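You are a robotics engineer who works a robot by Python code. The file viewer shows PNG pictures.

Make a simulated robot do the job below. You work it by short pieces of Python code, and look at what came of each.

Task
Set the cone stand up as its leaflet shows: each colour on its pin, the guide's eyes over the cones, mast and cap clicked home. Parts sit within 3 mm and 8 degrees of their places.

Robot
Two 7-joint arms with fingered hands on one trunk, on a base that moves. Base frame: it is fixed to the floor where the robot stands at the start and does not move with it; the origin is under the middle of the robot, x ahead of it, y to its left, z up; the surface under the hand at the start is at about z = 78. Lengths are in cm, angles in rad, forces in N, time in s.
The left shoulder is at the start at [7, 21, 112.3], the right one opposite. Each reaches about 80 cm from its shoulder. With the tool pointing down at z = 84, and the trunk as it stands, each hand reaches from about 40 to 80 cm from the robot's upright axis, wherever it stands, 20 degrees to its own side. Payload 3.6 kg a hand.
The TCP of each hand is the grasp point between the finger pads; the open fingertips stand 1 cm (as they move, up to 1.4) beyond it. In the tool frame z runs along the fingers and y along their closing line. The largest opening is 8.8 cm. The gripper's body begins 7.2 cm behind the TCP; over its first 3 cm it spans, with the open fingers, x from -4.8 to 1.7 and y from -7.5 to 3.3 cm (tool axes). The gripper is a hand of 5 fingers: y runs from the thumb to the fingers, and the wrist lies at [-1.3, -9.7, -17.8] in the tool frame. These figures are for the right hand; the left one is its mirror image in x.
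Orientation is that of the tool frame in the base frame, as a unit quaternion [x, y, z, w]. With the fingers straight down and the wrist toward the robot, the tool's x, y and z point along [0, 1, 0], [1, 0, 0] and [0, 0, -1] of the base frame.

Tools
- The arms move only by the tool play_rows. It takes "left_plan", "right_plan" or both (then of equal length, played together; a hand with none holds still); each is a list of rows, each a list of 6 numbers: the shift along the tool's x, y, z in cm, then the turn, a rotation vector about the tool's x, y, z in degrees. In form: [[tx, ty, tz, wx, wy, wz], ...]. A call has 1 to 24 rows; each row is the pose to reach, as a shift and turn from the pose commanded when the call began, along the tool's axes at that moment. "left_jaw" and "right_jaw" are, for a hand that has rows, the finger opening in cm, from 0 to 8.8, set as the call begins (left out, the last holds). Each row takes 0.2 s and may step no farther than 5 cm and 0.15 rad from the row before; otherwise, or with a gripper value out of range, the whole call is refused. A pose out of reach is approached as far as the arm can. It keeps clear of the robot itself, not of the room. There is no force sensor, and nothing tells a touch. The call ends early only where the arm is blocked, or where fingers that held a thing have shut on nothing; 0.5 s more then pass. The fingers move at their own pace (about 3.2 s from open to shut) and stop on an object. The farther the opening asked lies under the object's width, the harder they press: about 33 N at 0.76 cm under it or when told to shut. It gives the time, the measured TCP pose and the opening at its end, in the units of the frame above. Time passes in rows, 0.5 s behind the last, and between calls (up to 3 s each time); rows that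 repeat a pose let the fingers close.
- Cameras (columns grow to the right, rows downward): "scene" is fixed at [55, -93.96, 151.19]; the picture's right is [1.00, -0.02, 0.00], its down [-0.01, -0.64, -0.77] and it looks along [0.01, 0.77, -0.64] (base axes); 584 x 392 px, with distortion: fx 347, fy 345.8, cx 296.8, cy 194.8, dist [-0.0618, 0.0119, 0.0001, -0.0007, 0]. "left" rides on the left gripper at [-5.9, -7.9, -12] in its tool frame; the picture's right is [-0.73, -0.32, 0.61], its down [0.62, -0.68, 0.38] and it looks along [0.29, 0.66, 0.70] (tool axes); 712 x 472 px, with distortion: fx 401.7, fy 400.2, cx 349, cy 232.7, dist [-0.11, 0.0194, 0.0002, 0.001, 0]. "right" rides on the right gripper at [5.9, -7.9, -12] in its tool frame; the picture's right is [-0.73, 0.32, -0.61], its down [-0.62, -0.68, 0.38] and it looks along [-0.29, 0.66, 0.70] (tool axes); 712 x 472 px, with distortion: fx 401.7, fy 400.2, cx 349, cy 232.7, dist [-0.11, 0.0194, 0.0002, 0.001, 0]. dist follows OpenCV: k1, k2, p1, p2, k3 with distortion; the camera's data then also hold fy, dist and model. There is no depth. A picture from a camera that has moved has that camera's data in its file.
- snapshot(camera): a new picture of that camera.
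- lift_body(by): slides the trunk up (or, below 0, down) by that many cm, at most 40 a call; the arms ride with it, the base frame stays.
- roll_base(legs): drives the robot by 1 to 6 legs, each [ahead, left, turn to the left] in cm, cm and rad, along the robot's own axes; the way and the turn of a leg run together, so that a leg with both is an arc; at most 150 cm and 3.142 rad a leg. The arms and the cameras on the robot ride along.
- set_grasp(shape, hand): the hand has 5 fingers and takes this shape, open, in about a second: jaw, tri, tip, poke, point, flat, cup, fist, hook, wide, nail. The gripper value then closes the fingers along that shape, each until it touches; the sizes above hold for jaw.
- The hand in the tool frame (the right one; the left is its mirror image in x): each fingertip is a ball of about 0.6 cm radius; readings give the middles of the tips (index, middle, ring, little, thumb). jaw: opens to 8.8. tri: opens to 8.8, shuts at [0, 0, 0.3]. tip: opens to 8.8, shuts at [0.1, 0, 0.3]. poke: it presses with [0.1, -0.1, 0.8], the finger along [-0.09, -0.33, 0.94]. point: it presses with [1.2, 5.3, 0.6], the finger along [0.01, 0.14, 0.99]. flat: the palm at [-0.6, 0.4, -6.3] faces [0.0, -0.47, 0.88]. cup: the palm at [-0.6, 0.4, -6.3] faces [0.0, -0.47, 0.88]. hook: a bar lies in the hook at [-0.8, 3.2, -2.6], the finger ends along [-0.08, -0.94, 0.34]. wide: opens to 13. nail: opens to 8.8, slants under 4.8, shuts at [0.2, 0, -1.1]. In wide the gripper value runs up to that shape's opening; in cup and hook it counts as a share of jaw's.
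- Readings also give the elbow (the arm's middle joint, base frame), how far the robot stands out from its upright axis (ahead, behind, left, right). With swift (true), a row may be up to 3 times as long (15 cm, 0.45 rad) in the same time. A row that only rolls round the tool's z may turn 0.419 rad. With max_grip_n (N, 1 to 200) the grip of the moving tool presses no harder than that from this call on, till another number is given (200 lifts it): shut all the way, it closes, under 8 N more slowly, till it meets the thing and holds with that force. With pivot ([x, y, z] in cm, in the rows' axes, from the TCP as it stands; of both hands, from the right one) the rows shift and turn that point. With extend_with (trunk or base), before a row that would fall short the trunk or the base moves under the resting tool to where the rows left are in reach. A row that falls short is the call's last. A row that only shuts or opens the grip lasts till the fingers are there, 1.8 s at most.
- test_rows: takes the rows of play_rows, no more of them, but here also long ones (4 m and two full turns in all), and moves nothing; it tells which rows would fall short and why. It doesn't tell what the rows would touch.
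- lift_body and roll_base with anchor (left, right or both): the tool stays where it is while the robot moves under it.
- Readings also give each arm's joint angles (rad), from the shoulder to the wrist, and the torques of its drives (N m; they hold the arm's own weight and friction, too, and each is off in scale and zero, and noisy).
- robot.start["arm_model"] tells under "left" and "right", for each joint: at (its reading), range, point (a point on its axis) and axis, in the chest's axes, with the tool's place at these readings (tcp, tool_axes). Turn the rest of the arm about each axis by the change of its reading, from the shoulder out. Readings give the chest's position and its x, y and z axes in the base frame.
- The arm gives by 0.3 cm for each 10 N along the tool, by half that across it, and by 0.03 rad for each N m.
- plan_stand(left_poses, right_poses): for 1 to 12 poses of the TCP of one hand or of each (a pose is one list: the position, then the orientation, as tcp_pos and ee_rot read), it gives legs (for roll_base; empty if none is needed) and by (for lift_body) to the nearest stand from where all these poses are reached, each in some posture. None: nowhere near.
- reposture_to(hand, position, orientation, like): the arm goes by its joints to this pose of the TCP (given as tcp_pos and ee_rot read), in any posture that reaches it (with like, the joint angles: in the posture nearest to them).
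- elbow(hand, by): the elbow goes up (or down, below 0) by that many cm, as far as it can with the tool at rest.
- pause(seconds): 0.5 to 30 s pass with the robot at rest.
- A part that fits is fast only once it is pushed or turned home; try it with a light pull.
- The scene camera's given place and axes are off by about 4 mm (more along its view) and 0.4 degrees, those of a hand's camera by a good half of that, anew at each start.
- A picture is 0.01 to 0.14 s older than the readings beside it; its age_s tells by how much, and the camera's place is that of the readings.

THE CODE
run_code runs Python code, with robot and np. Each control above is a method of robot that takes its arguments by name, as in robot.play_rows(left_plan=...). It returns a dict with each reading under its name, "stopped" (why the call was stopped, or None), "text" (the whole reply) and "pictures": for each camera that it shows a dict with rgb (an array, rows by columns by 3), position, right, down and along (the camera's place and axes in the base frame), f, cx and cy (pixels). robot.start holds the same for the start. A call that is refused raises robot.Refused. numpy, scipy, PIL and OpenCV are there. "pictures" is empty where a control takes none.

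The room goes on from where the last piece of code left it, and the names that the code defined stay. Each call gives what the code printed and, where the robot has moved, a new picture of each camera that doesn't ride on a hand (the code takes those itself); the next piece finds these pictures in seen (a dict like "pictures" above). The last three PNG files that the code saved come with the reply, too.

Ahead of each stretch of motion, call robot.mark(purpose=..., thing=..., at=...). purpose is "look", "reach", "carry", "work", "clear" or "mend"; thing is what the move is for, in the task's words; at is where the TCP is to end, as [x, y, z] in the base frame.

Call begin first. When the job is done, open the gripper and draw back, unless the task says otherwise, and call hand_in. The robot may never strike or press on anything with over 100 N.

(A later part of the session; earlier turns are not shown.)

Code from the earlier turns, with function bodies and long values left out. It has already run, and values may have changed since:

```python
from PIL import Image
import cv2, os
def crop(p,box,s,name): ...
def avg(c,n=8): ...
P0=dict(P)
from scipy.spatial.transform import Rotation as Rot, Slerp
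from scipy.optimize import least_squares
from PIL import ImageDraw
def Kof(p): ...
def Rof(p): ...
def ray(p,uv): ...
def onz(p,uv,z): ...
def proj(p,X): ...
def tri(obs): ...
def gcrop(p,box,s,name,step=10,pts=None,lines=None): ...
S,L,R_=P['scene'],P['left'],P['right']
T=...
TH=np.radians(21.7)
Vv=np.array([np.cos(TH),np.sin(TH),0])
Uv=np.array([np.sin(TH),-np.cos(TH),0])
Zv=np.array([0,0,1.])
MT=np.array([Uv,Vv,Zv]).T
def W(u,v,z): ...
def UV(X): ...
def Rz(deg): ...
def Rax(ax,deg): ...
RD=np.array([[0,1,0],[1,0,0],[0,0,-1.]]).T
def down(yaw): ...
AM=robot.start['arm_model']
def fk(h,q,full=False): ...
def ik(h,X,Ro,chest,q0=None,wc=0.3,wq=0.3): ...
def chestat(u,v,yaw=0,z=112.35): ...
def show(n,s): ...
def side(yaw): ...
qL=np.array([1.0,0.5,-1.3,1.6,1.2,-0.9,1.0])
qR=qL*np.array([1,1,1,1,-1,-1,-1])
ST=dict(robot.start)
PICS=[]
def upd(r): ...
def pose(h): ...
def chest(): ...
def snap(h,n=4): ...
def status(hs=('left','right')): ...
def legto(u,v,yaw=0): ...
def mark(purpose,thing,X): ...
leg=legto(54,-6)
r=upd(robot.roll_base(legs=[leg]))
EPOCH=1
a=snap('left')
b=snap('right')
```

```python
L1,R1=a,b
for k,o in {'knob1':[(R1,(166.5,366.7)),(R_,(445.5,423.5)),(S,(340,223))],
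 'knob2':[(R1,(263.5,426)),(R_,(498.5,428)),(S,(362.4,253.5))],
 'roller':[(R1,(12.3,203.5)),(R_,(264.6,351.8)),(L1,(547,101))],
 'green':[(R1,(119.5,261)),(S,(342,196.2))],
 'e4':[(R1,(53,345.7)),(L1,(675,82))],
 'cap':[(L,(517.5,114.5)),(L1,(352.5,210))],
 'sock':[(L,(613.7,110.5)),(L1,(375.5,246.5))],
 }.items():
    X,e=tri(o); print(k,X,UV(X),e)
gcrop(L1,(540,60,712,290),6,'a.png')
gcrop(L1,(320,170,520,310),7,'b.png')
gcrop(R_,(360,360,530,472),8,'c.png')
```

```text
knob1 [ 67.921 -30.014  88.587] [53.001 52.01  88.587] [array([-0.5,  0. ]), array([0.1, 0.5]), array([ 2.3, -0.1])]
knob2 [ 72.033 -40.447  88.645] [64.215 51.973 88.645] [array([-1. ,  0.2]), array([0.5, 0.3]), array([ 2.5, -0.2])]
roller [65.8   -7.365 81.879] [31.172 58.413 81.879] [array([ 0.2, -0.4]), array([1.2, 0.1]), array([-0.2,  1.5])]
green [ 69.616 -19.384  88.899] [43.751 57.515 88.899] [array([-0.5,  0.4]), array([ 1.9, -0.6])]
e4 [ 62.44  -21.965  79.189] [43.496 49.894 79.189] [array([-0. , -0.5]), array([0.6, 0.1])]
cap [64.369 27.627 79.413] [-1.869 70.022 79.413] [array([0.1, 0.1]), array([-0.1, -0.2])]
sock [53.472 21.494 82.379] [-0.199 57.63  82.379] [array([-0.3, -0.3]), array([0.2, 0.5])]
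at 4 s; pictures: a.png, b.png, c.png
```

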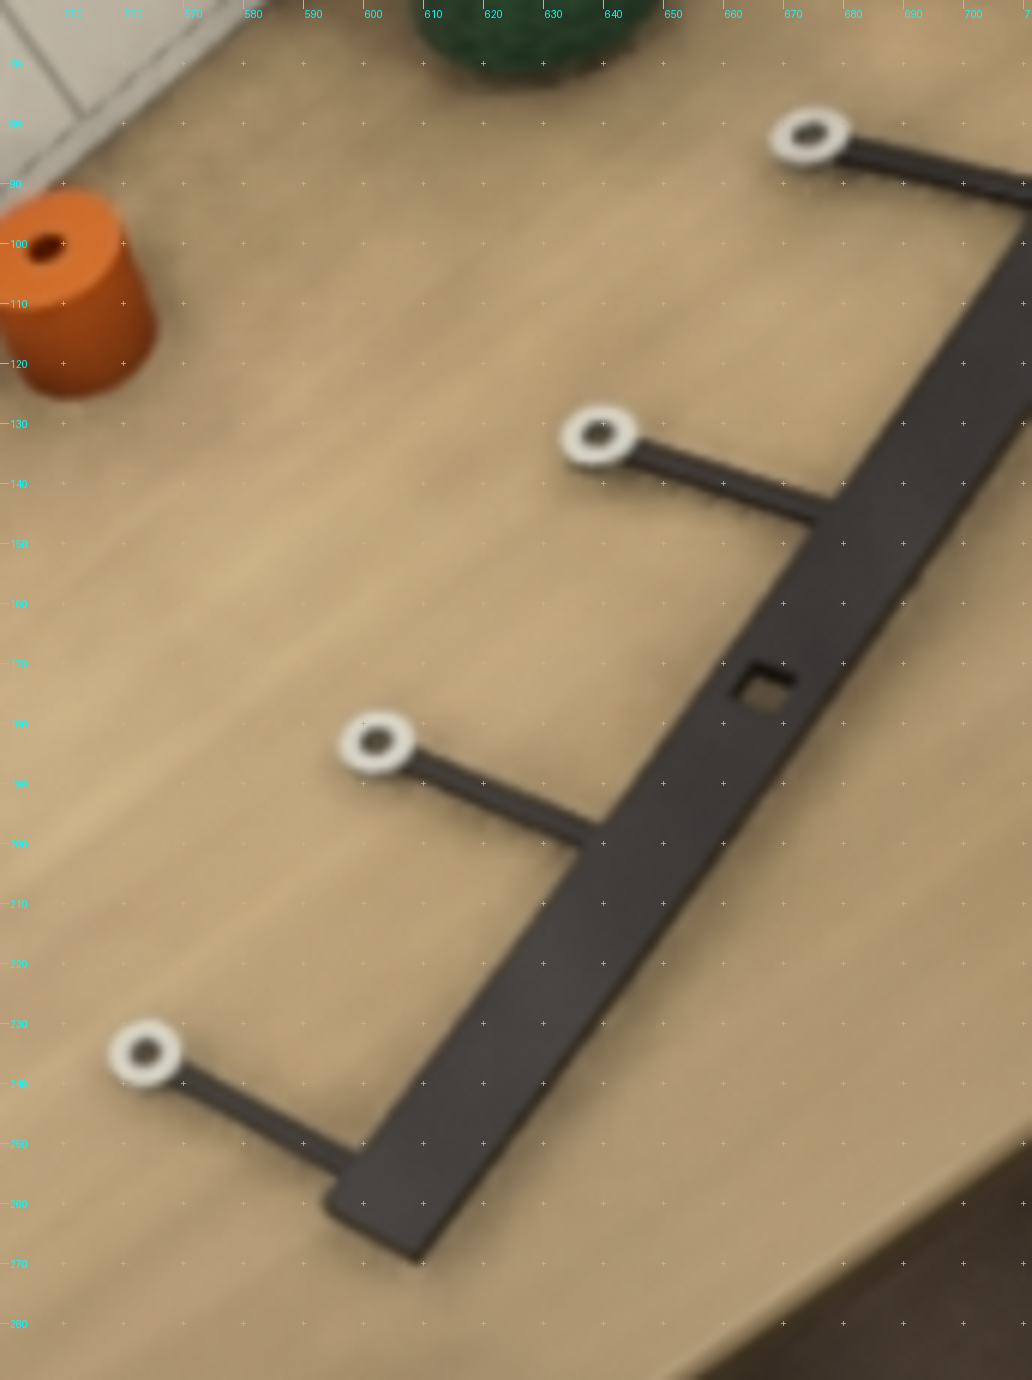

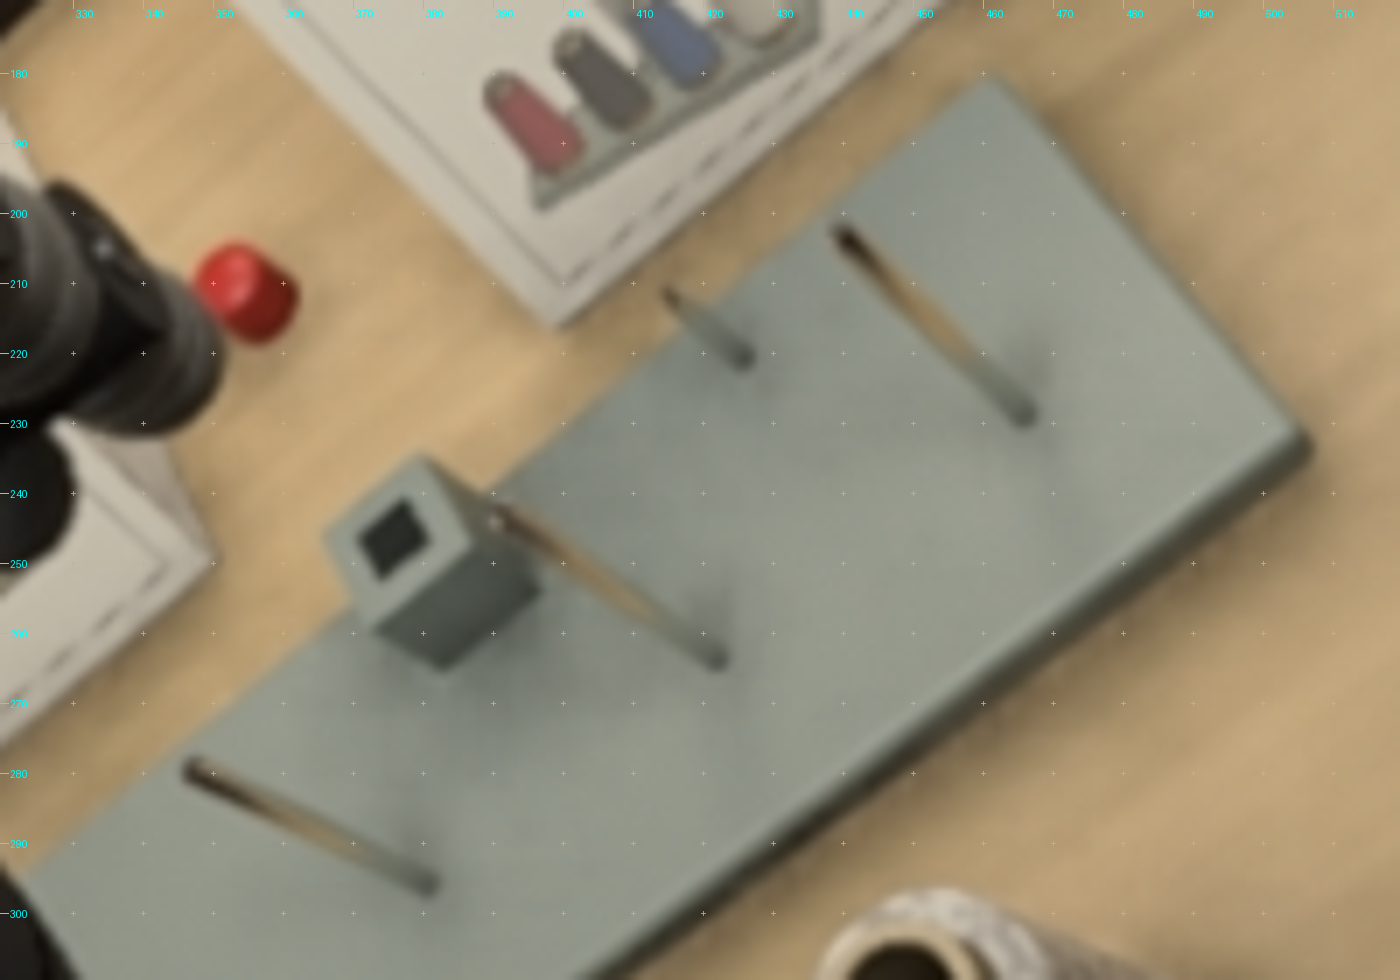

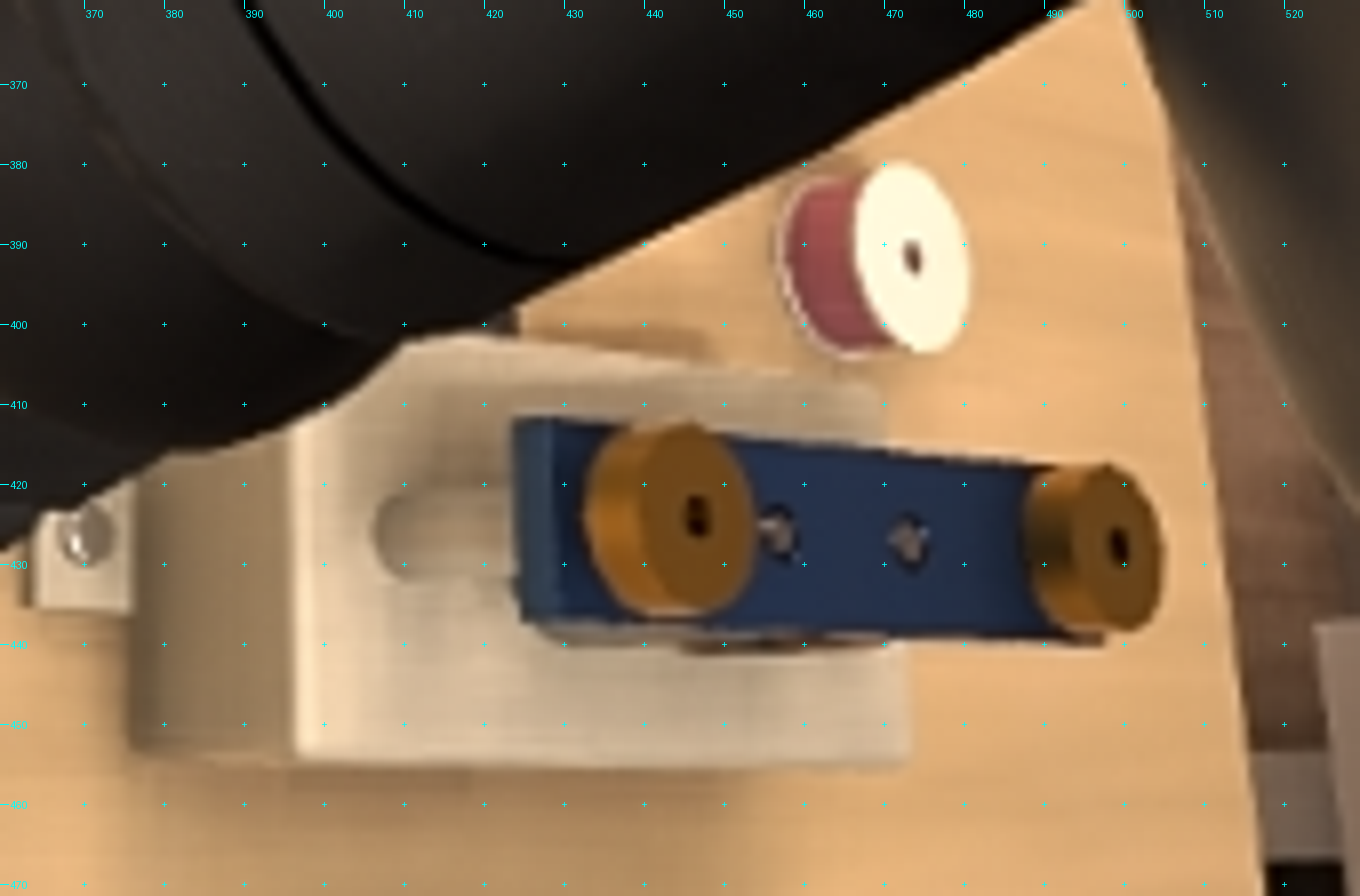

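```python
from scipy.ndimage import gaussian_filter1d
CMD={h:pose(h) for h in ('left','right')}
def resync():
    for h in CMD: CMD[h]=pose(h)
def dense(p0,wps,step,astep,blend):
    pts=[p0]+list(wps); s=[0]
    for (a,A),(b,B) in zip(pts[:-1],pts[1:]):
        s.append(s[-1]+max(np.linalg.norm(b-a)/step,Rot.from_matrix(B@A.T).magnitude()/astep,1e-3))
    s=np.array(s); t=np.linspace(0,s[-1],400)
    X=np.stack([np.interp(t,s,[p[0][i] for p in pts]) for i in range(3)],1)
    Q=Slerp(s,Rot.from_matrix([p[1] for p in pts]))(t).as_quat()
    for i in range(1,len(Q)):
        if Q[i]@Q[i-1]<0: Q[i]*=-1
    if len(wps)>1 and blend>0:
        Y=np.c_[X,Q]; Yp=np.r_[2*Y[0]-Y[:0:-1],Y,2*Y[-1]-Y[-2::-1]]
        Y=gaussian_filter1d(Yp,min(blend/s[-1]*400,90),axis=0)[399:799]; X,Q=Y[:,:3],Y[:,3:]
    return X,Q,s[-1]
def profile(n):
    w=np.ones(n)
    if n>=6: w[0]=.45; w[1]=.85; w[-1]=.3; w[-2]=.7
    elif n>=3: w[0]=.7; w[-1]=.5
    return np.cumsum(w)/w.sum(),w.sum()
def plan(paths,step=4.0,astep=0.13,blend=0.5,nmin=1):
    D={h:dense(CMD[h],w,step,astep,blend) for h,w in paths.items()}
    Lmax=max(d[2] for d in D.values()); n=nmin
    while profile(n)[1]<Lmax: n+=1
    fr=profile(n)[0]; out={}
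    for h,(X,Q,_) in D.items():
        idx=np.clip(np.round(fr*399).astype(int),0,399)
        out[h]=[(X[i],Rot.from_quat(Q[i]).as_matrix()) for i in idx]
    return out
def torows(p0,ps):
    X0,R0=p0
    return [[float(v) for v in np.r_[R0.T@(X-X0),Rot.from_matrix(R0.T@Rm).as_rotvec(degrees=True)]] for X,Rm in ps]
def go(left=None,right=None,lj=None,rj=None,step=4.0,astep=0.13,blend=0.5,nmin=1,hold=0,test=False,quiet=False,**kw):
    paths={h:w for h,w in (('left',left),('right',right)) if w is not None}
    pl=plan(paths,step,astep,blend,nmin)
    for h in pl: pl[h]+= [pl[h][-1]]*hold
    n=len(next(iter(pl.values())))
    if test:
        idx=np.unique(np.round(np.linspace(0,n-1,min(n,24))).astype(int))
        r=robot.test_rows(**{h+'_plan':torows(CMD[h],[pl[h][i] for i in idx]) for h in pl}); print(n,'rows:',r['text']); return r
    nc=int(np.ceil(n/24)); cuts=np.round(np.linspace(0,n,nc+1)).astype(int)
    for c0,c1 in zip(cuts[:-1],cuts[1:]):
        args={h+'_plan':torows(CMD[h],pl[h][c0:c1]) for h in pl}
        if c0==0:
            if lj is not None: args['left_jaw']=lj
            if rj is not None: args['right_jaw']=rj
        r=upd(robot.play_rows(**args,**kw))
        for h in pl: CMD[h]=pl[h][c1-1]
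        if r['stopped']:
            print('STOPPED',r['text']); 
            for h in pl: CMD[h]=pose(h)
            break
    if not quiet:
        status(tuple(pl))
        for h in pl:
            X,Rm=pose(h); print(' ',h,'meas-cmd',UV(X-CMD[h][0]),'deg',UV(Rot.from_matrix(Rm@CMD[h][1].T).as_rotvec(degrees=True)))
    return r
lw=[(W(44,36,100),down(0))]; rw=[(W(70.7,58.3,93),down(25))]
go(left=lw,right=rw,test=True)
go(right=rw+[(W(70.7,58.3,79.5),down(25))],test=True)
go(left=lw+[(W(68,39.2,88),down(0)),(W(68,39.2,79),down(0))],test=True)
```

```text
12 rows: left hand would fall short: row 8 (row 8: joint 4 at its end (1 is at the shoulder); short by 3.7 cm and 0.0 rad; another posture of the arm reaches the last pose; with extend_with the robot looks for a place from which the rows are in reach)
left fingertips at the last pose, as now bent (base frame): [[54.2, -26.1, 99.9], [53.7, -24.8, 99.8], [53.2, -23.5, 100.1], [52.6, -22.3, 101.7], [44.8, -29.3, 100.0]]
right fingertips at the last pose, as now bent (base frame): [[83.1, -40.2, 92.9], [84.2, -41.1, 92.8], [85.2, -42.1, 93.1], [86.0, -43.1, 94.7], [76.7, -47.8, 93.0]]
13 rows: every row is in reach
right fingertips at the last pose, as now bent (base frame): [[83.1, -40.2, 79.4], [84.2, -41.1, 79.3], [85.2, -42.1, 79.6], [86.0, -43.1, 81.2], [76.7, -47.8, 79.5]]
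21 rows: left hand would fall short: row 7, 12, 13, 14, 15, 16, 17, 18, 19, 20, 21 (row 7: joint 4 at its end (1 is at the shoulder); short by 1.3 cm and 0.0 rad; another posture of the arm reaches the last pose; with extend_with the robot looks for a place from which the rows are in reach)
left fingertips at the last pose, as now bent (base frame): [[66.0, -47.2, 78.9], [65.6, -45.9, 78.8], [65.1, -44.6, 79.1], [64.4, -43.4, 80.7], [56.6, -50.4, 79.0]]
at 4 s; pictures: scene
```

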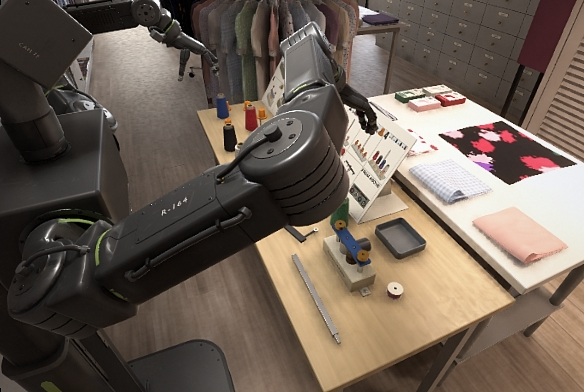

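```python
lw=[(W(22,44,108),down(0)),(W(44,43,100),down(0))]
go(left=lw+[(W(68,39.2,88),down(0)),(W(68,39.2,79),down(0))],test=True)
q=np.array(ST['left_joint angles'])
for X,Rm in plan({'left':lw+[(W(68,39.2,88),down(0)),(W(68,39.2,79),down(0))]})['left'][::2]:
    s=ik('left',X,Rm,chest(),q); q=s['q']; show(np.round(UV(X)),s)
```

```text
22 rows: left hand would fall short: row 13, 14, 15, 16, 17, 18, 19, 20, 21, 22 (row 13: joint 1, 2 at its end (1 is at the shoulder); short by 1.2 cm and 0.0 rad; another posture of the arm reaches the last pose; with extend_with the robot looks for a place from which the rows are in reach)
left fingertips at the last pose, as now bent (base frame): [[66.0, -47.2, 78.9], [65.6, -45.9, 78.8], [65.1, -44.6, 79.1], [64.4, -43.4, 80.7], [56.6, -50.4, 79.0]]
[ 11.  30. 115.] q [ 0.83  2.15 -0.57  2.11  1.94 -1.02  0.22] err 0.00 0.0 marg 0.39 elb [  7.  -9. 129.] wr [ 10.  20. 133.]
[ 15.  35. 112.] q [ 0.47  2.06 -0.29  2.13  1.78 -0.92  0.46] err 0.00 0.0 marg 0.39 elb [  6.  -3. 130.] wr [ 14.  25. 130.]
[ 20.  41. 109.] q [-0.11  2.    0.2   2.07  1.58 -0.91  0.71] err 0.00 0.0 marg 0.44 elb [  6.   5. 130.] wr [ 18.  31. 127.]
[ 26.  44. 107.] q [-0.44  2.14  0.44  2.08  1.45 -0.83  0.98] err 0.00 0.0 marg 0.42 elb [  8.  11. 132.] wr [ 24.  34. 124.]
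[ 33.  43. 104.] q [-0.66  2.28  0.64  2.16  1.28 -0.87  1.33] err 0.00 0.0 marg 0.28 elb [ 11.  16. 132.] wr [ 32.  34. 122.]
[ 40.  43. 101.] q [-0.86  2.46  0.82  2.17  1.16 -0.97  1.6 ] err 0.00 0.0 marg 0.10 elb [ 16.  21. 132.] wr [ 39.  33. 119.]
[48. 42. 98.] q [-1.15  2.57  1.08  2.14  1.05 -1.17  1.72] err 0.85 1.0 marg 0.00 elb [ 19.  26. 127.] wr [ 45.  33. 116.]
[55. 41. 95.] q [-1.15  2.57  1.05  2.2   0.98 -1.08  1.82] err 6.55 6.9 marg 0.00 elb [ 19.  26. 127.] wr [ 45.  31. 115.]
[62. 40. 91.] q [-1.15  2.57  1.02  2.24  0.92 -0.99  1.89] err 12.65 12.2 marg 0.00 elb [ 19.  26. 127.] wr [ 45.  30. 114.]
[68. 39. 87.] q [-1.15  2.57  0.97  2.27  0.85 -0.9   1.96] err 18.67 16.4 marg 0.00 elb [ 19.  26. 126.] wr [ 44.  29. 113.]
[68. 39. 80.] q [-1.15  2.57  0.85  2.27  0.74 -0.82  2.04] err 22.09 17.2 marg 0.00 elb [ 19.  26. 126.] wr [ 43.  29. 110.]
at 4 s; pictures: scene
```

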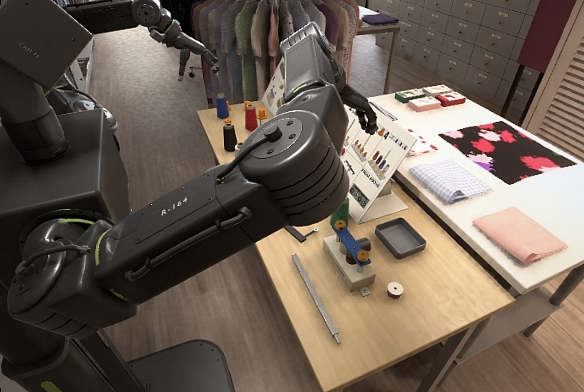

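```python
q0=np.array(ST['left_joint angles'])
s=ik('left',W(46,42,99),down(0),chest(),qL); show('hover',s); qh=s['q']
for t in np.linspace(0,1,7):
    x,r,pts=fk('left',q0+(qh-q0)*t,True); cp,cR=chest(); print(UV(cR@x+cp),UV(cR@pts[3]+cp))
q=qh
for X in [W(55,41,94),W(68,39.2,88),W(68,39.2,79)]:
    s=ik('left',X,down(0),chest(),q); q=s['q']; show(np.round(UV(X)),s)
```

```text
hover q [ 2.02  0.6  -2.07  2.16  1.07 -1.18  1.71] err 0.00 0.0 marg 0.24 elb [ 18.  26. 127.] wr [ 45.  32. 117.]
[ 10.043  28.22  116.132] [  7.917 -10.464 130.043]
[ 13.443  31.66  109.613] [  4.066  -6.135 123.272]
[ 20.338  35.686 104.951] [  2.624   0.702 118.501]
[ 28.864  38.747 102.229] [  3.605   8.723 116.653]
[ 36.965  40.291 100.662] [  6.808  16.397 117.935]
[42.963 40.956 99.543] [ 11.862  22.339 121.853]
[46.001 42.002 99.001] [ 18.296  25.597 127.386]
[55. 41. 94.] q [ 1.97  0.23 -2.14  2.01  1.04 -1.14  1.98] err 0.00 0.0 marg 0.27 elb [ 29.  30. 127.] wr [ 54.  31. 112.]
[68. 39. 88.] q [ 1.75 -0.19 -2.09  1.63  1.06 -1.21  2.03] err 0.00 0.0 marg 0.20 elb [ 42.  30. 121.] wr [ 67.  30. 106.]
[68. 39. 79.] q [ 1.42 -0.17 -2.08  1.47  0.77 -1.26  1.98] err 0.00 0.0 marg 0.15 elb [ 41.  30. 111.] wr [67. 30. 97.]
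at 4 s; pictures: none, as the robot has not moved
```

```python
mark('reach','spool',W(70.7,58.3,79.5))
upd(robot.set_grasp(shape='tri',hand='right')); print(ST['right_fingertips'])
go(right=[(W(70.7,58.3,92),down(25))],rj=6.0)
print(ST['right_fingertips'])
mark('reach','mast',W(68,39.2,79))
tgt=(W(46,42,99),down(0))
r=upd(robot.reposture_to(hand='left',position=[float(x) for x in tgt[0]],orientation=[float(x) for x in Rot.from_matrix(tgt[1]).as_quat()],like=[float(x) for x in qh])); CMD['left']=tgt
status()
L2=snap('left'); R2=snap('right')
gcrop(L2,(0,0,712,472),2,'a.png',50); gcrop(R2,(0,0,712,472),2,'b.png',50)
```

```text
[[0.61, 4.84, 0.22], [-0.77, 5.0, 0.31], [-2.1, -0.57, -4.34], [-3.05, -0.74, -4.64], [-0.02, -5.03, 0.11]]
t 8.4 stopped None chest [ 53.985  -6.06  116.75 ]
right uvz [70.692 58.099 92.19 ] open 6.12 q [ 1.69  0.65 -1.99  1.4  -1.68  0.64 -2.7 ] elb [ 92.  27. 119.]
  right meas-cmd [-0.008 -0.201  0.19 ] deg [-0.157 -0.167 -0.388]
[[0.62, 3.55, 0.38], [-0.66, 3.64, 0.31], [-2.13, -0.62, -4.58], [-3.12, -0.73, -5.24], [0.0, -3.57, 0.33]]
t 11.9 stopped None chest [ 54.208  -5.987 116.8  ]
left uvz [45.881 42.11  99.05 ] open 8.77 q [ 1.97  0.61 -2.    2.16  1.06 -1.24  1.68] elb [ 18.  26. 126.]
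right uvz [70.799 58.099 92.23 ] open 6.12 q [ 1.69  0.65 -1.98  1.41 -1.68  0.64 -2.71] elb [ 92.  26. 119.]
at 12 s; pictures: scene, a.png, b.png
```

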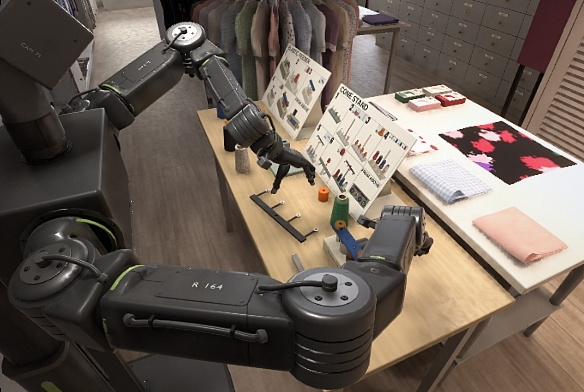

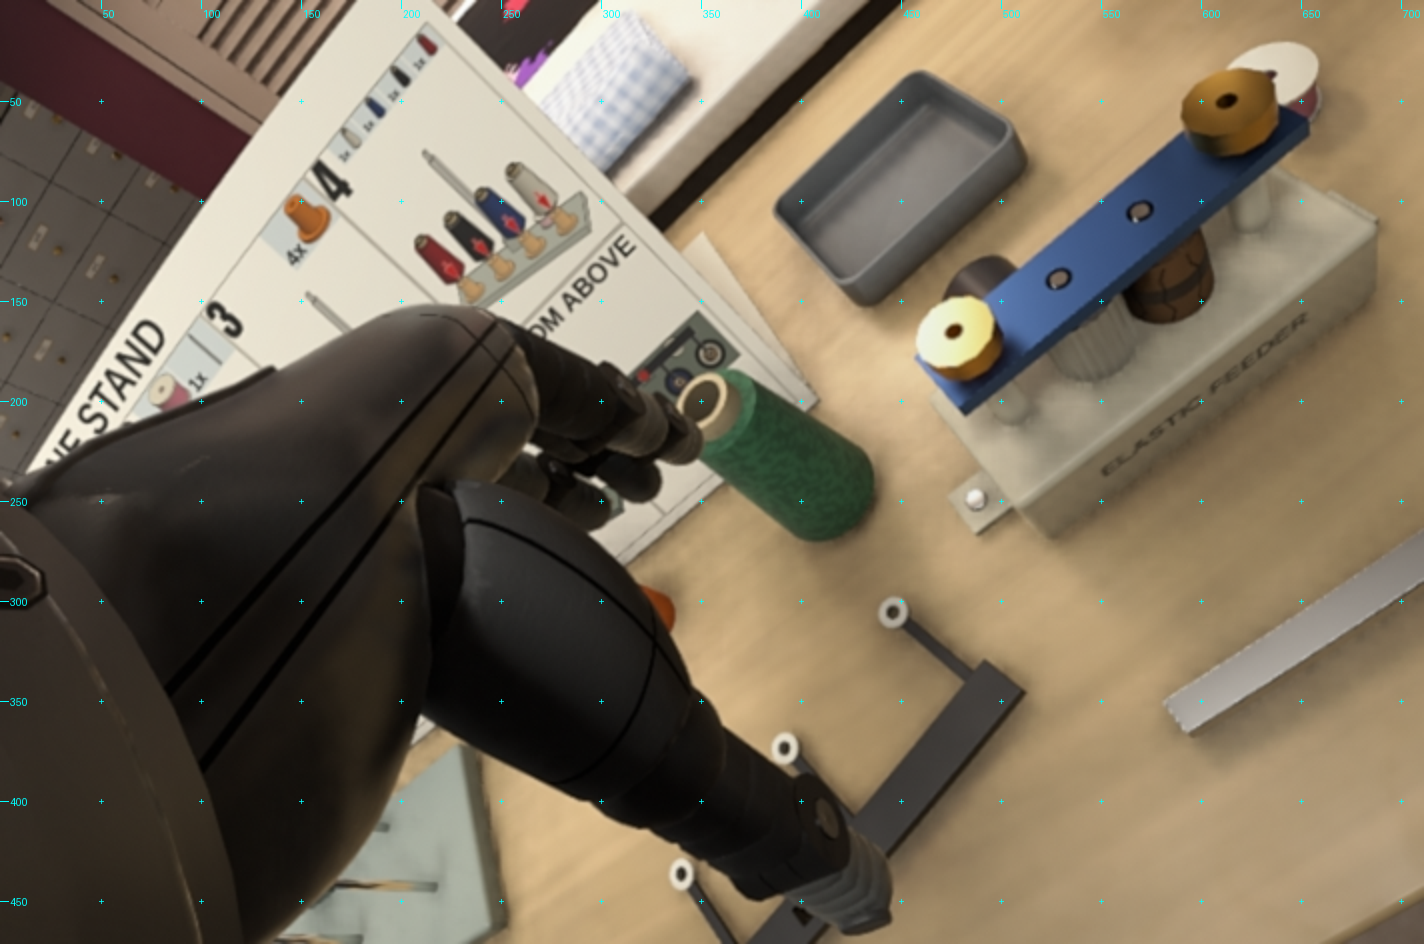

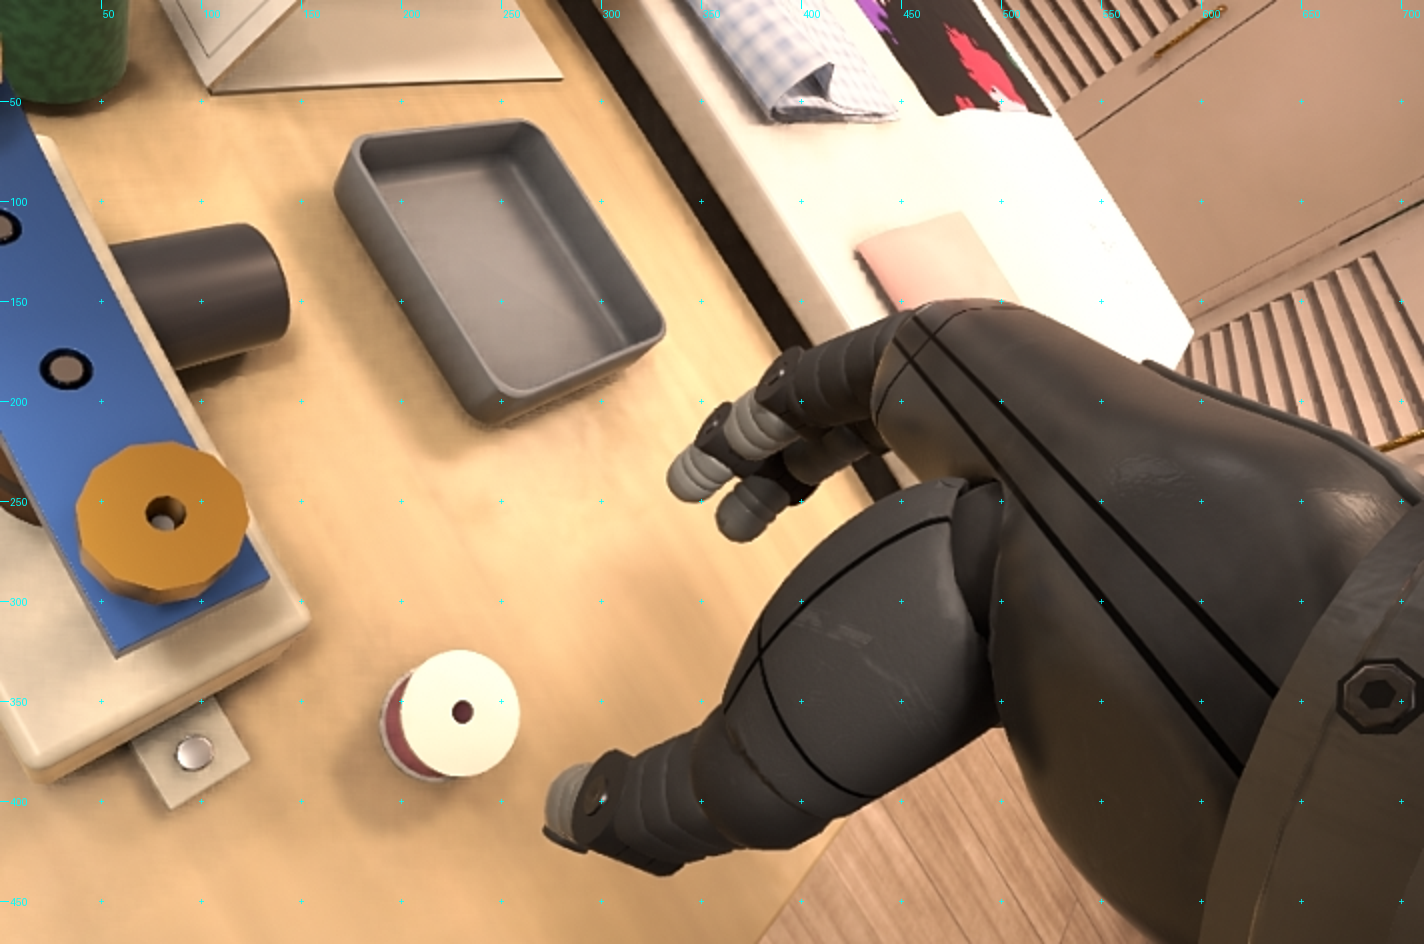

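```python
from scipy import ndimage as ndi
def blob(p,uv,r=7,dark=True,ch=None):
    g=p['rgb'].astype(float); g=g.mean(2) if ch is None else g[...,ch]
    u,v=int(round(uv[0])),int(round(uv[1])); k=6
    w=cv2.resize(cv2.getRectSubPix(g.astype(np.float32),(2*r+1,2*r+1),(u,v)),None,fx=k,fy=k,interpolation=cv2.INTER_CUBIC)
    if not dark: w=-w
    n=w.shape[0]; yy,xx=np.mgrid[:n,:n]; rr=np.hypot(xx-n/2+.5,yy-n/2+.5)/k
    lo=np.percentile(w[rr<r*.35],50); hi=np.median(w[(rr>r*.8)&(rr<r)])
    lab,_=ndi.label((w<(lo+hi)/2)&(rr<r)); ids=lab[rr<r*.35]; ids=ids[ids>0]
    m=ndi.binary_fill_holes(lab==np.bincount(ids).argmax())
    return ((xx[m].mean()+.5)/k-.5+u-r,(yy[m].mean()+.5)/k-.5+v-r)
S.update(h='scene',id=-1,epoch=0)
OBS={}
def add(name,p,uv,r=0,sig=None,**kw):
    if r: uv=blob(p,uv,r,**kw)
    OBS.setdefault(name,{})[p['id']]=(p,np.array(uv,float),sig or (0.3 if r else 0.6)); return uv
def sheet(items,name,hw=14,s=7,cols=7):
    ims=[]
    for lab,p,uv in items:
        u,v=int(round(uv[0])),int(round(uv[1])); im=gcrop(p,(u-hw,v-hw,u+hw,v+hw),s,None,0,pts=[uv]); ImageDraw.Draw(im).text((2,2),'%s %d %.1f %.1f'%(lab,p['id'],uv[0],uv[1]),fill=(0,255,255)); ims.append(im)
    w=ims[0].width; out=Image.new('RGB',(w*min(cols,len(ims)),w*((len(ims)+cols-1)//cols)))
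    for i,im in enumerate(ims): out.paste(im,(w*(i%cols),w*(i//cols)))
    out.save(name)
add('knob1',R1,(166.5,367.2)); add('knob1',R_,(446.6,424),5); add('knob1',S,(340,223),3); add('knob1',L2,(476.5,165),9)
add('knob2',R_,(499.3,427.7),5); add('knob2',S,(362.4,253.5),3); add('knob2',L2,(613,50),10); add('knob2',R2,(82.4,256.4))
add('spool0',R_,(473.5,391.6),5); add('spool0',S,(394.8,287.8),4); add('spool0',R2,(231,355.3),10)
add('roller',R1,(12.3,203.5),9); add('roller',R_,(264.6,351.8),7); add('roller',L1,(547,101),6); add('roller',S,(323.2,189.8),3)
add('ax1',R1,(196.3,389.7)); add('ax1',L2,(528.7,138.8)); add('ax2',R1,(225.3,407.6)); add('ax2',L2,(569.6,105)); add('ax2',R2,(32.6,184))
add('e4',R1,(53,345.7),6); add('e4',L1,(674.3,81.8),4); add('e4',L2,(446,305.5),6); add('e4',S,(315.4,228.8))
add('e3',L1,(639.2,131.7),4); add('e3',L2,(392,373.5),6); add('e3',S,(298,214.6))
add('e2',L1,(602.2,183),4); add('e2',L2,(340.3,436.6),5); add('e2',S,(281.8,201.8))
add('e1',L1,(563.7,234.8),4); add('e1',S,(267,189.9))
add('green',R1,(119.5,261),14); add('green',S,(342,196.2)); add('green',L2,(351.5,199.5),sig=1)
add('sock',S,(284.3,141.1)); add('sock',L,(613.7,110.5),12); add('sock',L1,(375.7,246.5),8)
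add('red0',S,(249.6,105)); add('red0',L,(544.4,297),14)
add('white0',S,(240.2,143.8)); add('white0',L1,(448,313),11)
for n,uv in [('pin2top',(347.3,279.6)),('pin2bot',(380.7,295.8)),('pin3top',(391,243.5)),('pin3bot',(421.8,263.6)),('pin4top',(440.2,203.4)),('pin4bot',(465.8,228.8)),('sptop',(415.3,212)),('spbot',(425.7,220.5))]:
    add(n,L1,uv,sig=.8)
    for p,uv2 in T[n]: add(n,p,uv2,sig=.8)
sheet([(n,p,uv) for n,d in OBS.items() for p,uv,s in d.values() if not n.startswith(('pin','sp'+'t','spb'))],'a.png')
def corr(p,d):
    q=dict(p); Rm=Rof(p); Rn=Rm@cv2.Rodrigues(np.radians(d[3:6]))[0]
    q['position']=np.array(p['position'])+Rm@d[:3]; q['right'],q['down'],q['along']=Rn.T; return q
CAL={h:np.zeros(6) for h in ('left','right','scene')}; PD={}; PT={}
def C(p): return corr(p,CAL[p['h']]+PD.get(p['id'],0))
def ba(sp=0.05,sa=0.08,extra=None,verbose=True):
    names=[n for n in OBS if len(OBS[n])>=2]
    pics={p['id']:p for n in names for p,_,_ in OBS[n].values()}; ids=[i for i in pics if pics[i]['h']!='scene']
    hs=['left','right','scene']
    x0=np.r_[np.concatenate([CAL[h] for h in hs]),np.concatenate([PD.get(i,np.zeros(6)) for i in ids]),np.concatenate([tri([(C(p),uv) for p,uv,_ in OBS[n].values()])[0] for n in names])]
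    per={i:[(k,OBS[n][i][1],OBS[n][i][2]) for k,n in enumerate(names) if i in OBS[n]] for i in pics}
    per={i:(np.array([a[0] for a in l]),np.array([a[1] for a in l]),np.array([a[2] for a in l])) for i,l in per.items()}
    def un(x): return {h:x[6*j:6*j+6] for j,h in enumerate(hs)},{i:x[18+6*j:24+6*j] for j,i in enumerate(ids)},x[18+6*len(ids):].reshape(-1,3)
    def f(x):
        cal,pd,X=un(x); res=[]
        for i,p in pics.items():
            k,uv,sg=per[i]; res.append(((proj(corr(p,cal[p['h']]+pd.get(i,0)),X[k])-uv)/sg[:,None]).ravel())
        res+=[cal['left']/.2,cal['right']/.2,cal['scene']/.45]+[pd[i]/np.array([sp]*3+[sa]*3) for i in ids]
        if extra: res.append(extra(cal,pd,dict(zip(names,X))))
        return np.concatenate(res)
    s=least_squares(f,x0,loss='soft_l1',f_scale=2,max_nfev=25); cal,pd,X=un(s.x); CAL.update(cal); PD.update(pd); PT.update(zip(names,X))
    print('cost',s.cost,len(s.fun),len(x0)); print(CAL)
    if verbose:
        for i in ids: print(i,pics[i]['h'],PD[i])
        for n in names: print(n,UV(PT[n]),[(i,float(np.round(np.linalg.norm(proj(C(p),PT[n])[0]-uv),1))) for i,(p,uv,_) in OBS[n].items()])
ba()
```

```text
cost 6.609146067288443 190 120
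{'left': array([-0.156, -0.005, -0.012, -0.012,  0.051,  0.152]), 'right': array([-0.034, -0.007,  0.158,  0.053,  0.129,  0.023]), 'scene': array([ 0.1  , -0.195,  0.057,  0.001,  0.4  , -0.184])}
3 right [ 0.002 -0.002  0.006 -0.005  0.008  0.014]
1 right [ 0.01  -0.003  0.007  0.017  0.027 -0.013]
4 left [-0.007 -0.03   0.02   0.051 -0.013 -0.022]
5 right [-0.014  0.005 -0.004 -0.003 -0.015  0.003]
2 left [-0.01   0.039 -0.013 -0.078 -0.004  0.049]
0 left [ 0.007 -0.008 -0.008  0.02   0.026 -0.003]
knob1 [53.05  52.115 88.813] [(3, 0.3), (1, 0.0), (-1, 0.1), (4, 0.1)]
knob2 [64.233 52.15  88.804] [(1, 0.0), (-1, 0.1), (4, 0.0), (5, 0.1)]
spool0 [70.872 58.664 80.218] [(1, 0.1), (-1, 0.0), (5, 0.0)]
roller [31.251 58.577 81.696] [(3, 0.1), (1, 0.0), (2, 0.1), (-1, 0.1)]
ax1 [56.913 52.173 87.289] [(3, 0.1), (4, 0.1)]
ax2 [60.351 52.139 87.32 ] [(3, 0.2), (4, 0.1), (5, 0.0)]
e4 [43.538 50.131 78.678] [(3, 0.2), (2, 0.1), (4, 0.1), (-1, 0.1)]
e3 [35.907 47.744 78.722] [(2, 0.1), (4, 0.1), (-1, 0.2)]
e2 [28.292 45.374 78.744] [(2, 0.1), (4, 0.0), (-1, 0.4)]
e1 [20.703 43.075 78.599] [(2, 0.0), (-1, 0.2)]
green [43.813 57.718 88.909] [(3, 0.1), (-1, 0.2), (4, 1.3)]
sock [-0.318 57.578 82.466] [(-1, 0.2), (0, 0.0), (2, 0.0)]
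red0 [-22.538  50.914  89.013] [(-1, 0.1), (0, 0.0)]
white0 [ 5.659 38.998 88.943] [(-1, 0.2), (2, 0.0)]
pin2top [-4.299 51.995 87.773] [(2, 0.0), (-1, 0.1), (0, 0.0)]
pin2bot [-4.33  51.995 79.544] [(2, 0.2), (-1, 0.3), (0, 0.0)]
pin3top [ 3.619 51.961 87.869] [(2, 0.1), (-1, 0.2), (0, 0.1)]
pin3bot [ 3.681 52.011 79.57 ] [(2, 0.1), (-1, 0.2), (0, 0.0)]
pin4top [11.688 52.005 87.794] [(2, 0.6), (-1, 0.4), (1, 0.3)]
pin4bot [11.69  51.97  79.669] [(2, 0.1), (-1, 0.1), (1, 0.0)]
sptop [ 7.663 57.605 82.749] [(2, 0.0), (-1, 0.1), (1, 0.2), (0, 0.2)]
spbot [ 7.661 57.629 79.579] [(2, 0.2), (-1, 0.2), (1, 0.1), (0, 0.0)]
at 12 s; pictures: a.png
```

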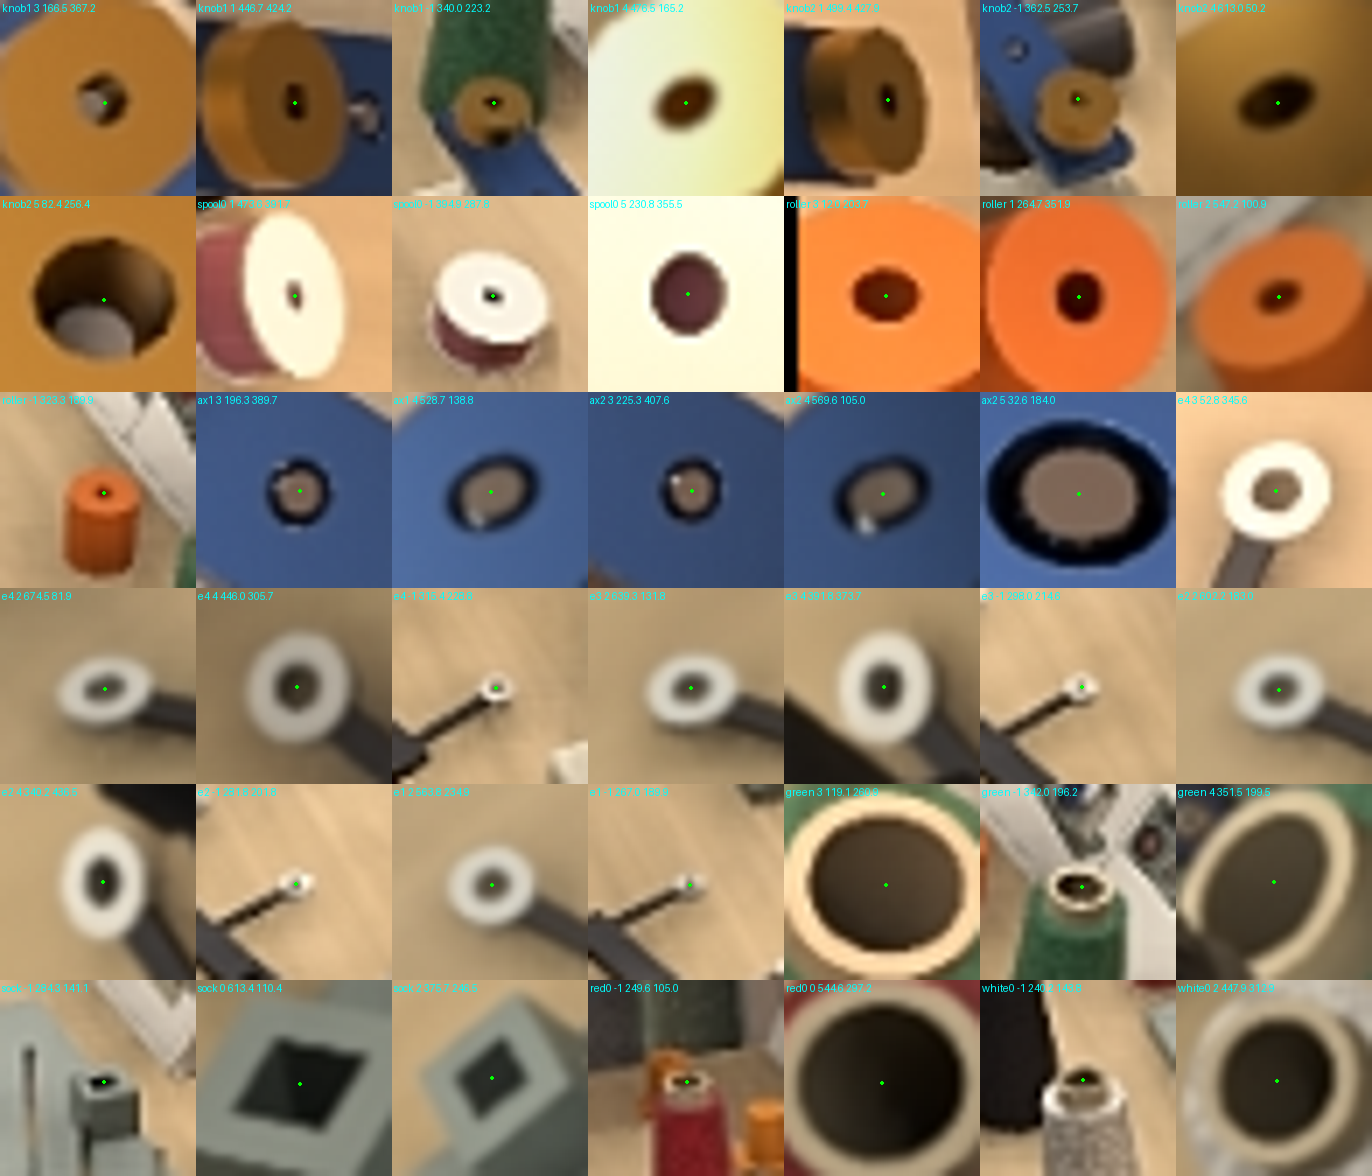

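```python
def circ(c,r,ax=Zv,n=60):
    ax=np.array(ax,float)/np.linalg.norm(ax); e1=np.cross(ax,[0.3,0.9,0.1]); e1/=np.linalg.norm(e1); e2=np.cross(ax,e1)
    t=np.linspace(0,2*np.pi,n); return np.array(c)+r*(np.outer(np.cos(t),e1)+np.outer(np.sin(t),e2))
def ptool(p): return p['tcp'],Rot.from_quat(p['quat']).as_matrix()
def tiplines(p,q=None,r=.6):
    q=q or p; X,Rm=ptool(q); c=C(p)
    return [proj(c,circ(X+Rm@t,r,X+Rm@t-c['position'])) for t in q['tips']]
for p in PICS:
    X,Rm=ptool(p); print(p['h'],Rm.T@(p['position']-X),Rot.from_matrix(Rm.T@Rof(p)).as_rotvec(degrees=True))
sp=PT['spool0']; c=C(R2)
gcrop(R2,(180,315,270,400),10,'a.png',lines=[proj(c,circ(sp,1.8)),proj(c,circ(sp,.35)),proj(c,circ(sp-2.2*Zv,1.8))])
gcrop(R2,(260,190,420,440),5,'b.png',lines=tiplines(R2))
gcrop(L2,(270,170,470,472),4,'c.png',lines=tiplines(L2))
```

```text
left [ -6.03  -7.86 -12.  ] [ -39.296  -45.587 -136.163]
right [  5.89   -8.014 -12.037] [-39.162  45.637 136.015]
left [ -5.855  -7.894 -12.17 ] [ -39.44   -45.597 -136.076]
right [  5.958  -8.085 -12.193] [-39.107  45.59  136.061]
left [ -5.991  -8.137 -11.991] [ -39.631  -45.568 -136.11 ]
right [  6.089  -7.895 -12.003] [-39.318  45.544 136.177]
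at 12 s; pictures: a.png, b.png, c.png
```

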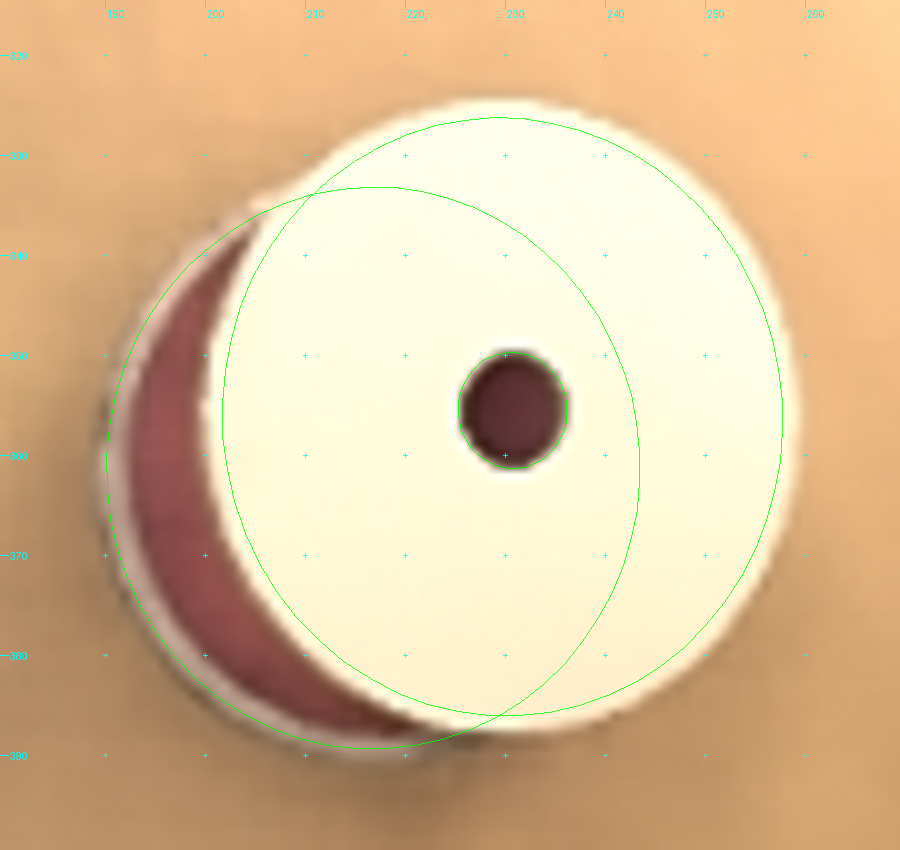

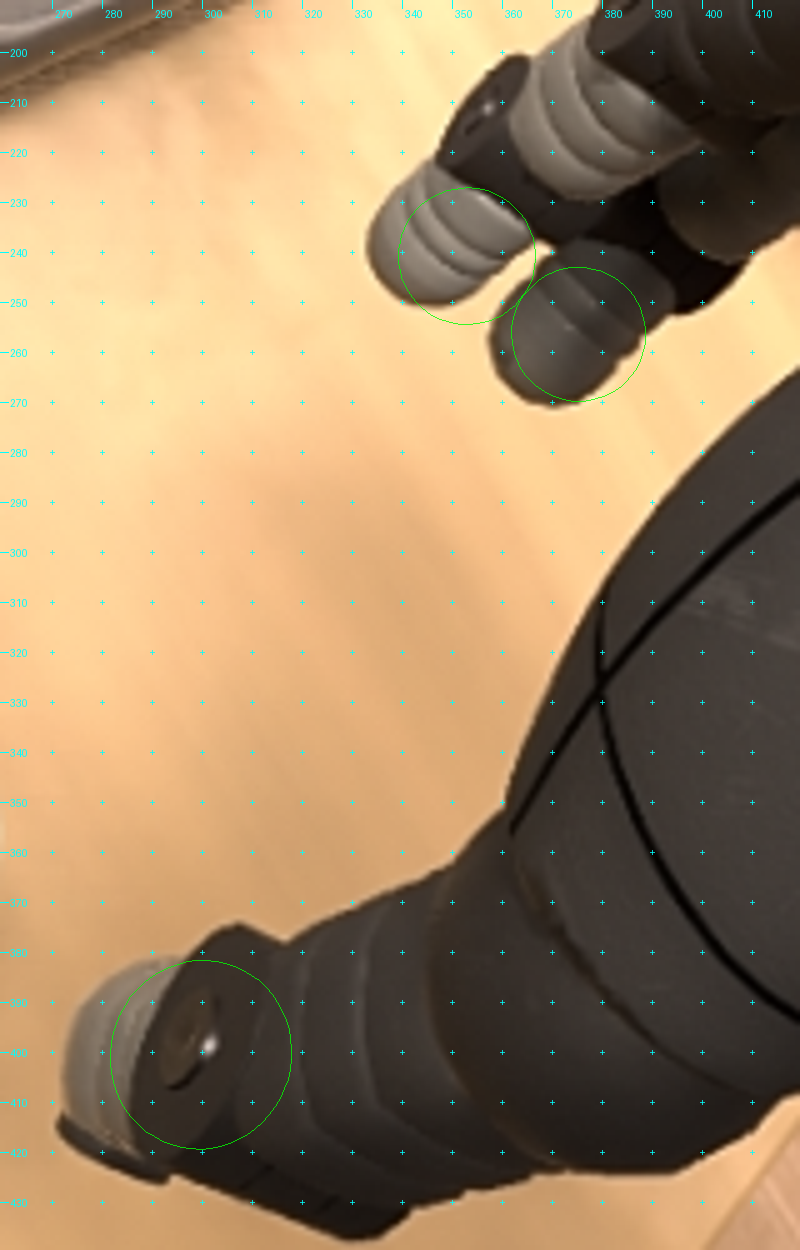

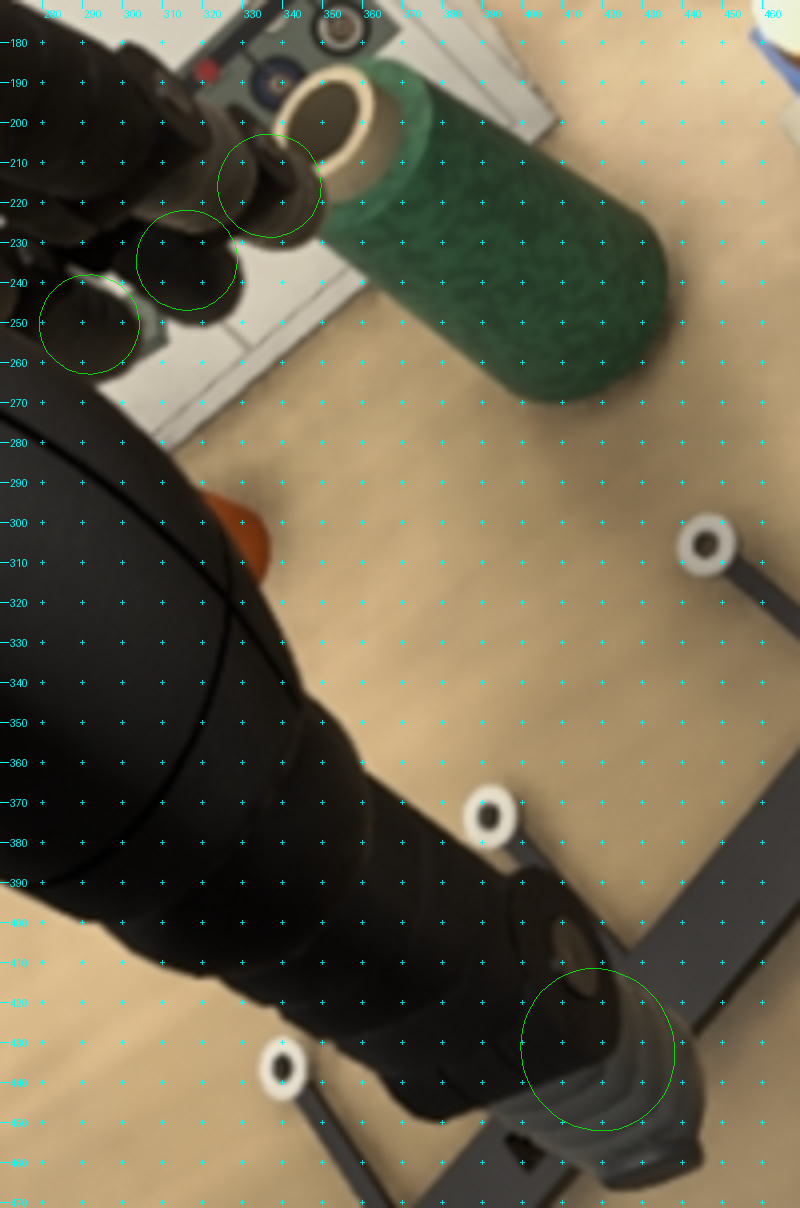

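```python
MP={'left':np.array([-5.93,-7.93,-12.03]),'right':np.array([5.93,-7.93,-12.03])}
MR={'left':Rot.from_rotvec([-39.33,-45.59,-136.1],degrees=True).as_matrix(),'right':Rot.from_rotvec([-39.33,45.59,136.1],degrees=True).as_matrix()}
def ptool(p):
    Rm=Rof(p)@MR[p['h']].T; return np.array(p['position'])-Rm@MP[p['h']],Rm
def cpose(h):
    p=robot.snapshot(camera=h)['pictures'][h]; p['h']=h; return ptool(p)
def err(h):
    X,Rm=cpose(h); print(h,'cam-tcp',UV(X),'minus cmd',UV(X-CMD[h][0]),'deg',UV(Rot.from_matrix(Rm@CMD[h][1].T).as_rotvec(degrees=True)))
err('left'); err('right')
g=PT['spool0'].copy(); g[2]=79.6
mark('reach','spool',g)
go(right=[(g+[0,0,4],down(25)),(g,down(25))],rj=5.4,step=3)
err('right')
R3=snap('right'); L3=snap('left')
gcrop(R3,(0,0,712,472),2,'a.png',50); gcrop(L3,(450,0,712,200),5,'b.png',50)
```

```text
left cam-tcp [45.887 41.901 99.038] minus cmd [-0.113 -0.099  0.038] deg [-0.003  0.274  0.035]
right cam-tcp [70.65  58.052 92.195] minus cmd [-0.05  -0.248  0.195] deg [-0.129  0.086  0.062]
t 13.4 stopped None chest [ 54.198  -5.984 116.8  ]
right uvz [70.756 58.504 79.61 ] open 5.47 q [ 1.43  0.55 -2.    1.18 -1.76  0.44 -2.73] elb [ 89.  28. 112.]
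  right meas-cmd [-0.116 -0.16   0.01 ] deg [-0.083  0.079  0.123]
right cam-tcp [70.899 58.44  79.859] minus cmd [ 0.027 -0.225  0.259] deg [-0.158  0.114  0.052]
at 13 s; pictures: scene, a.png, b.png
```

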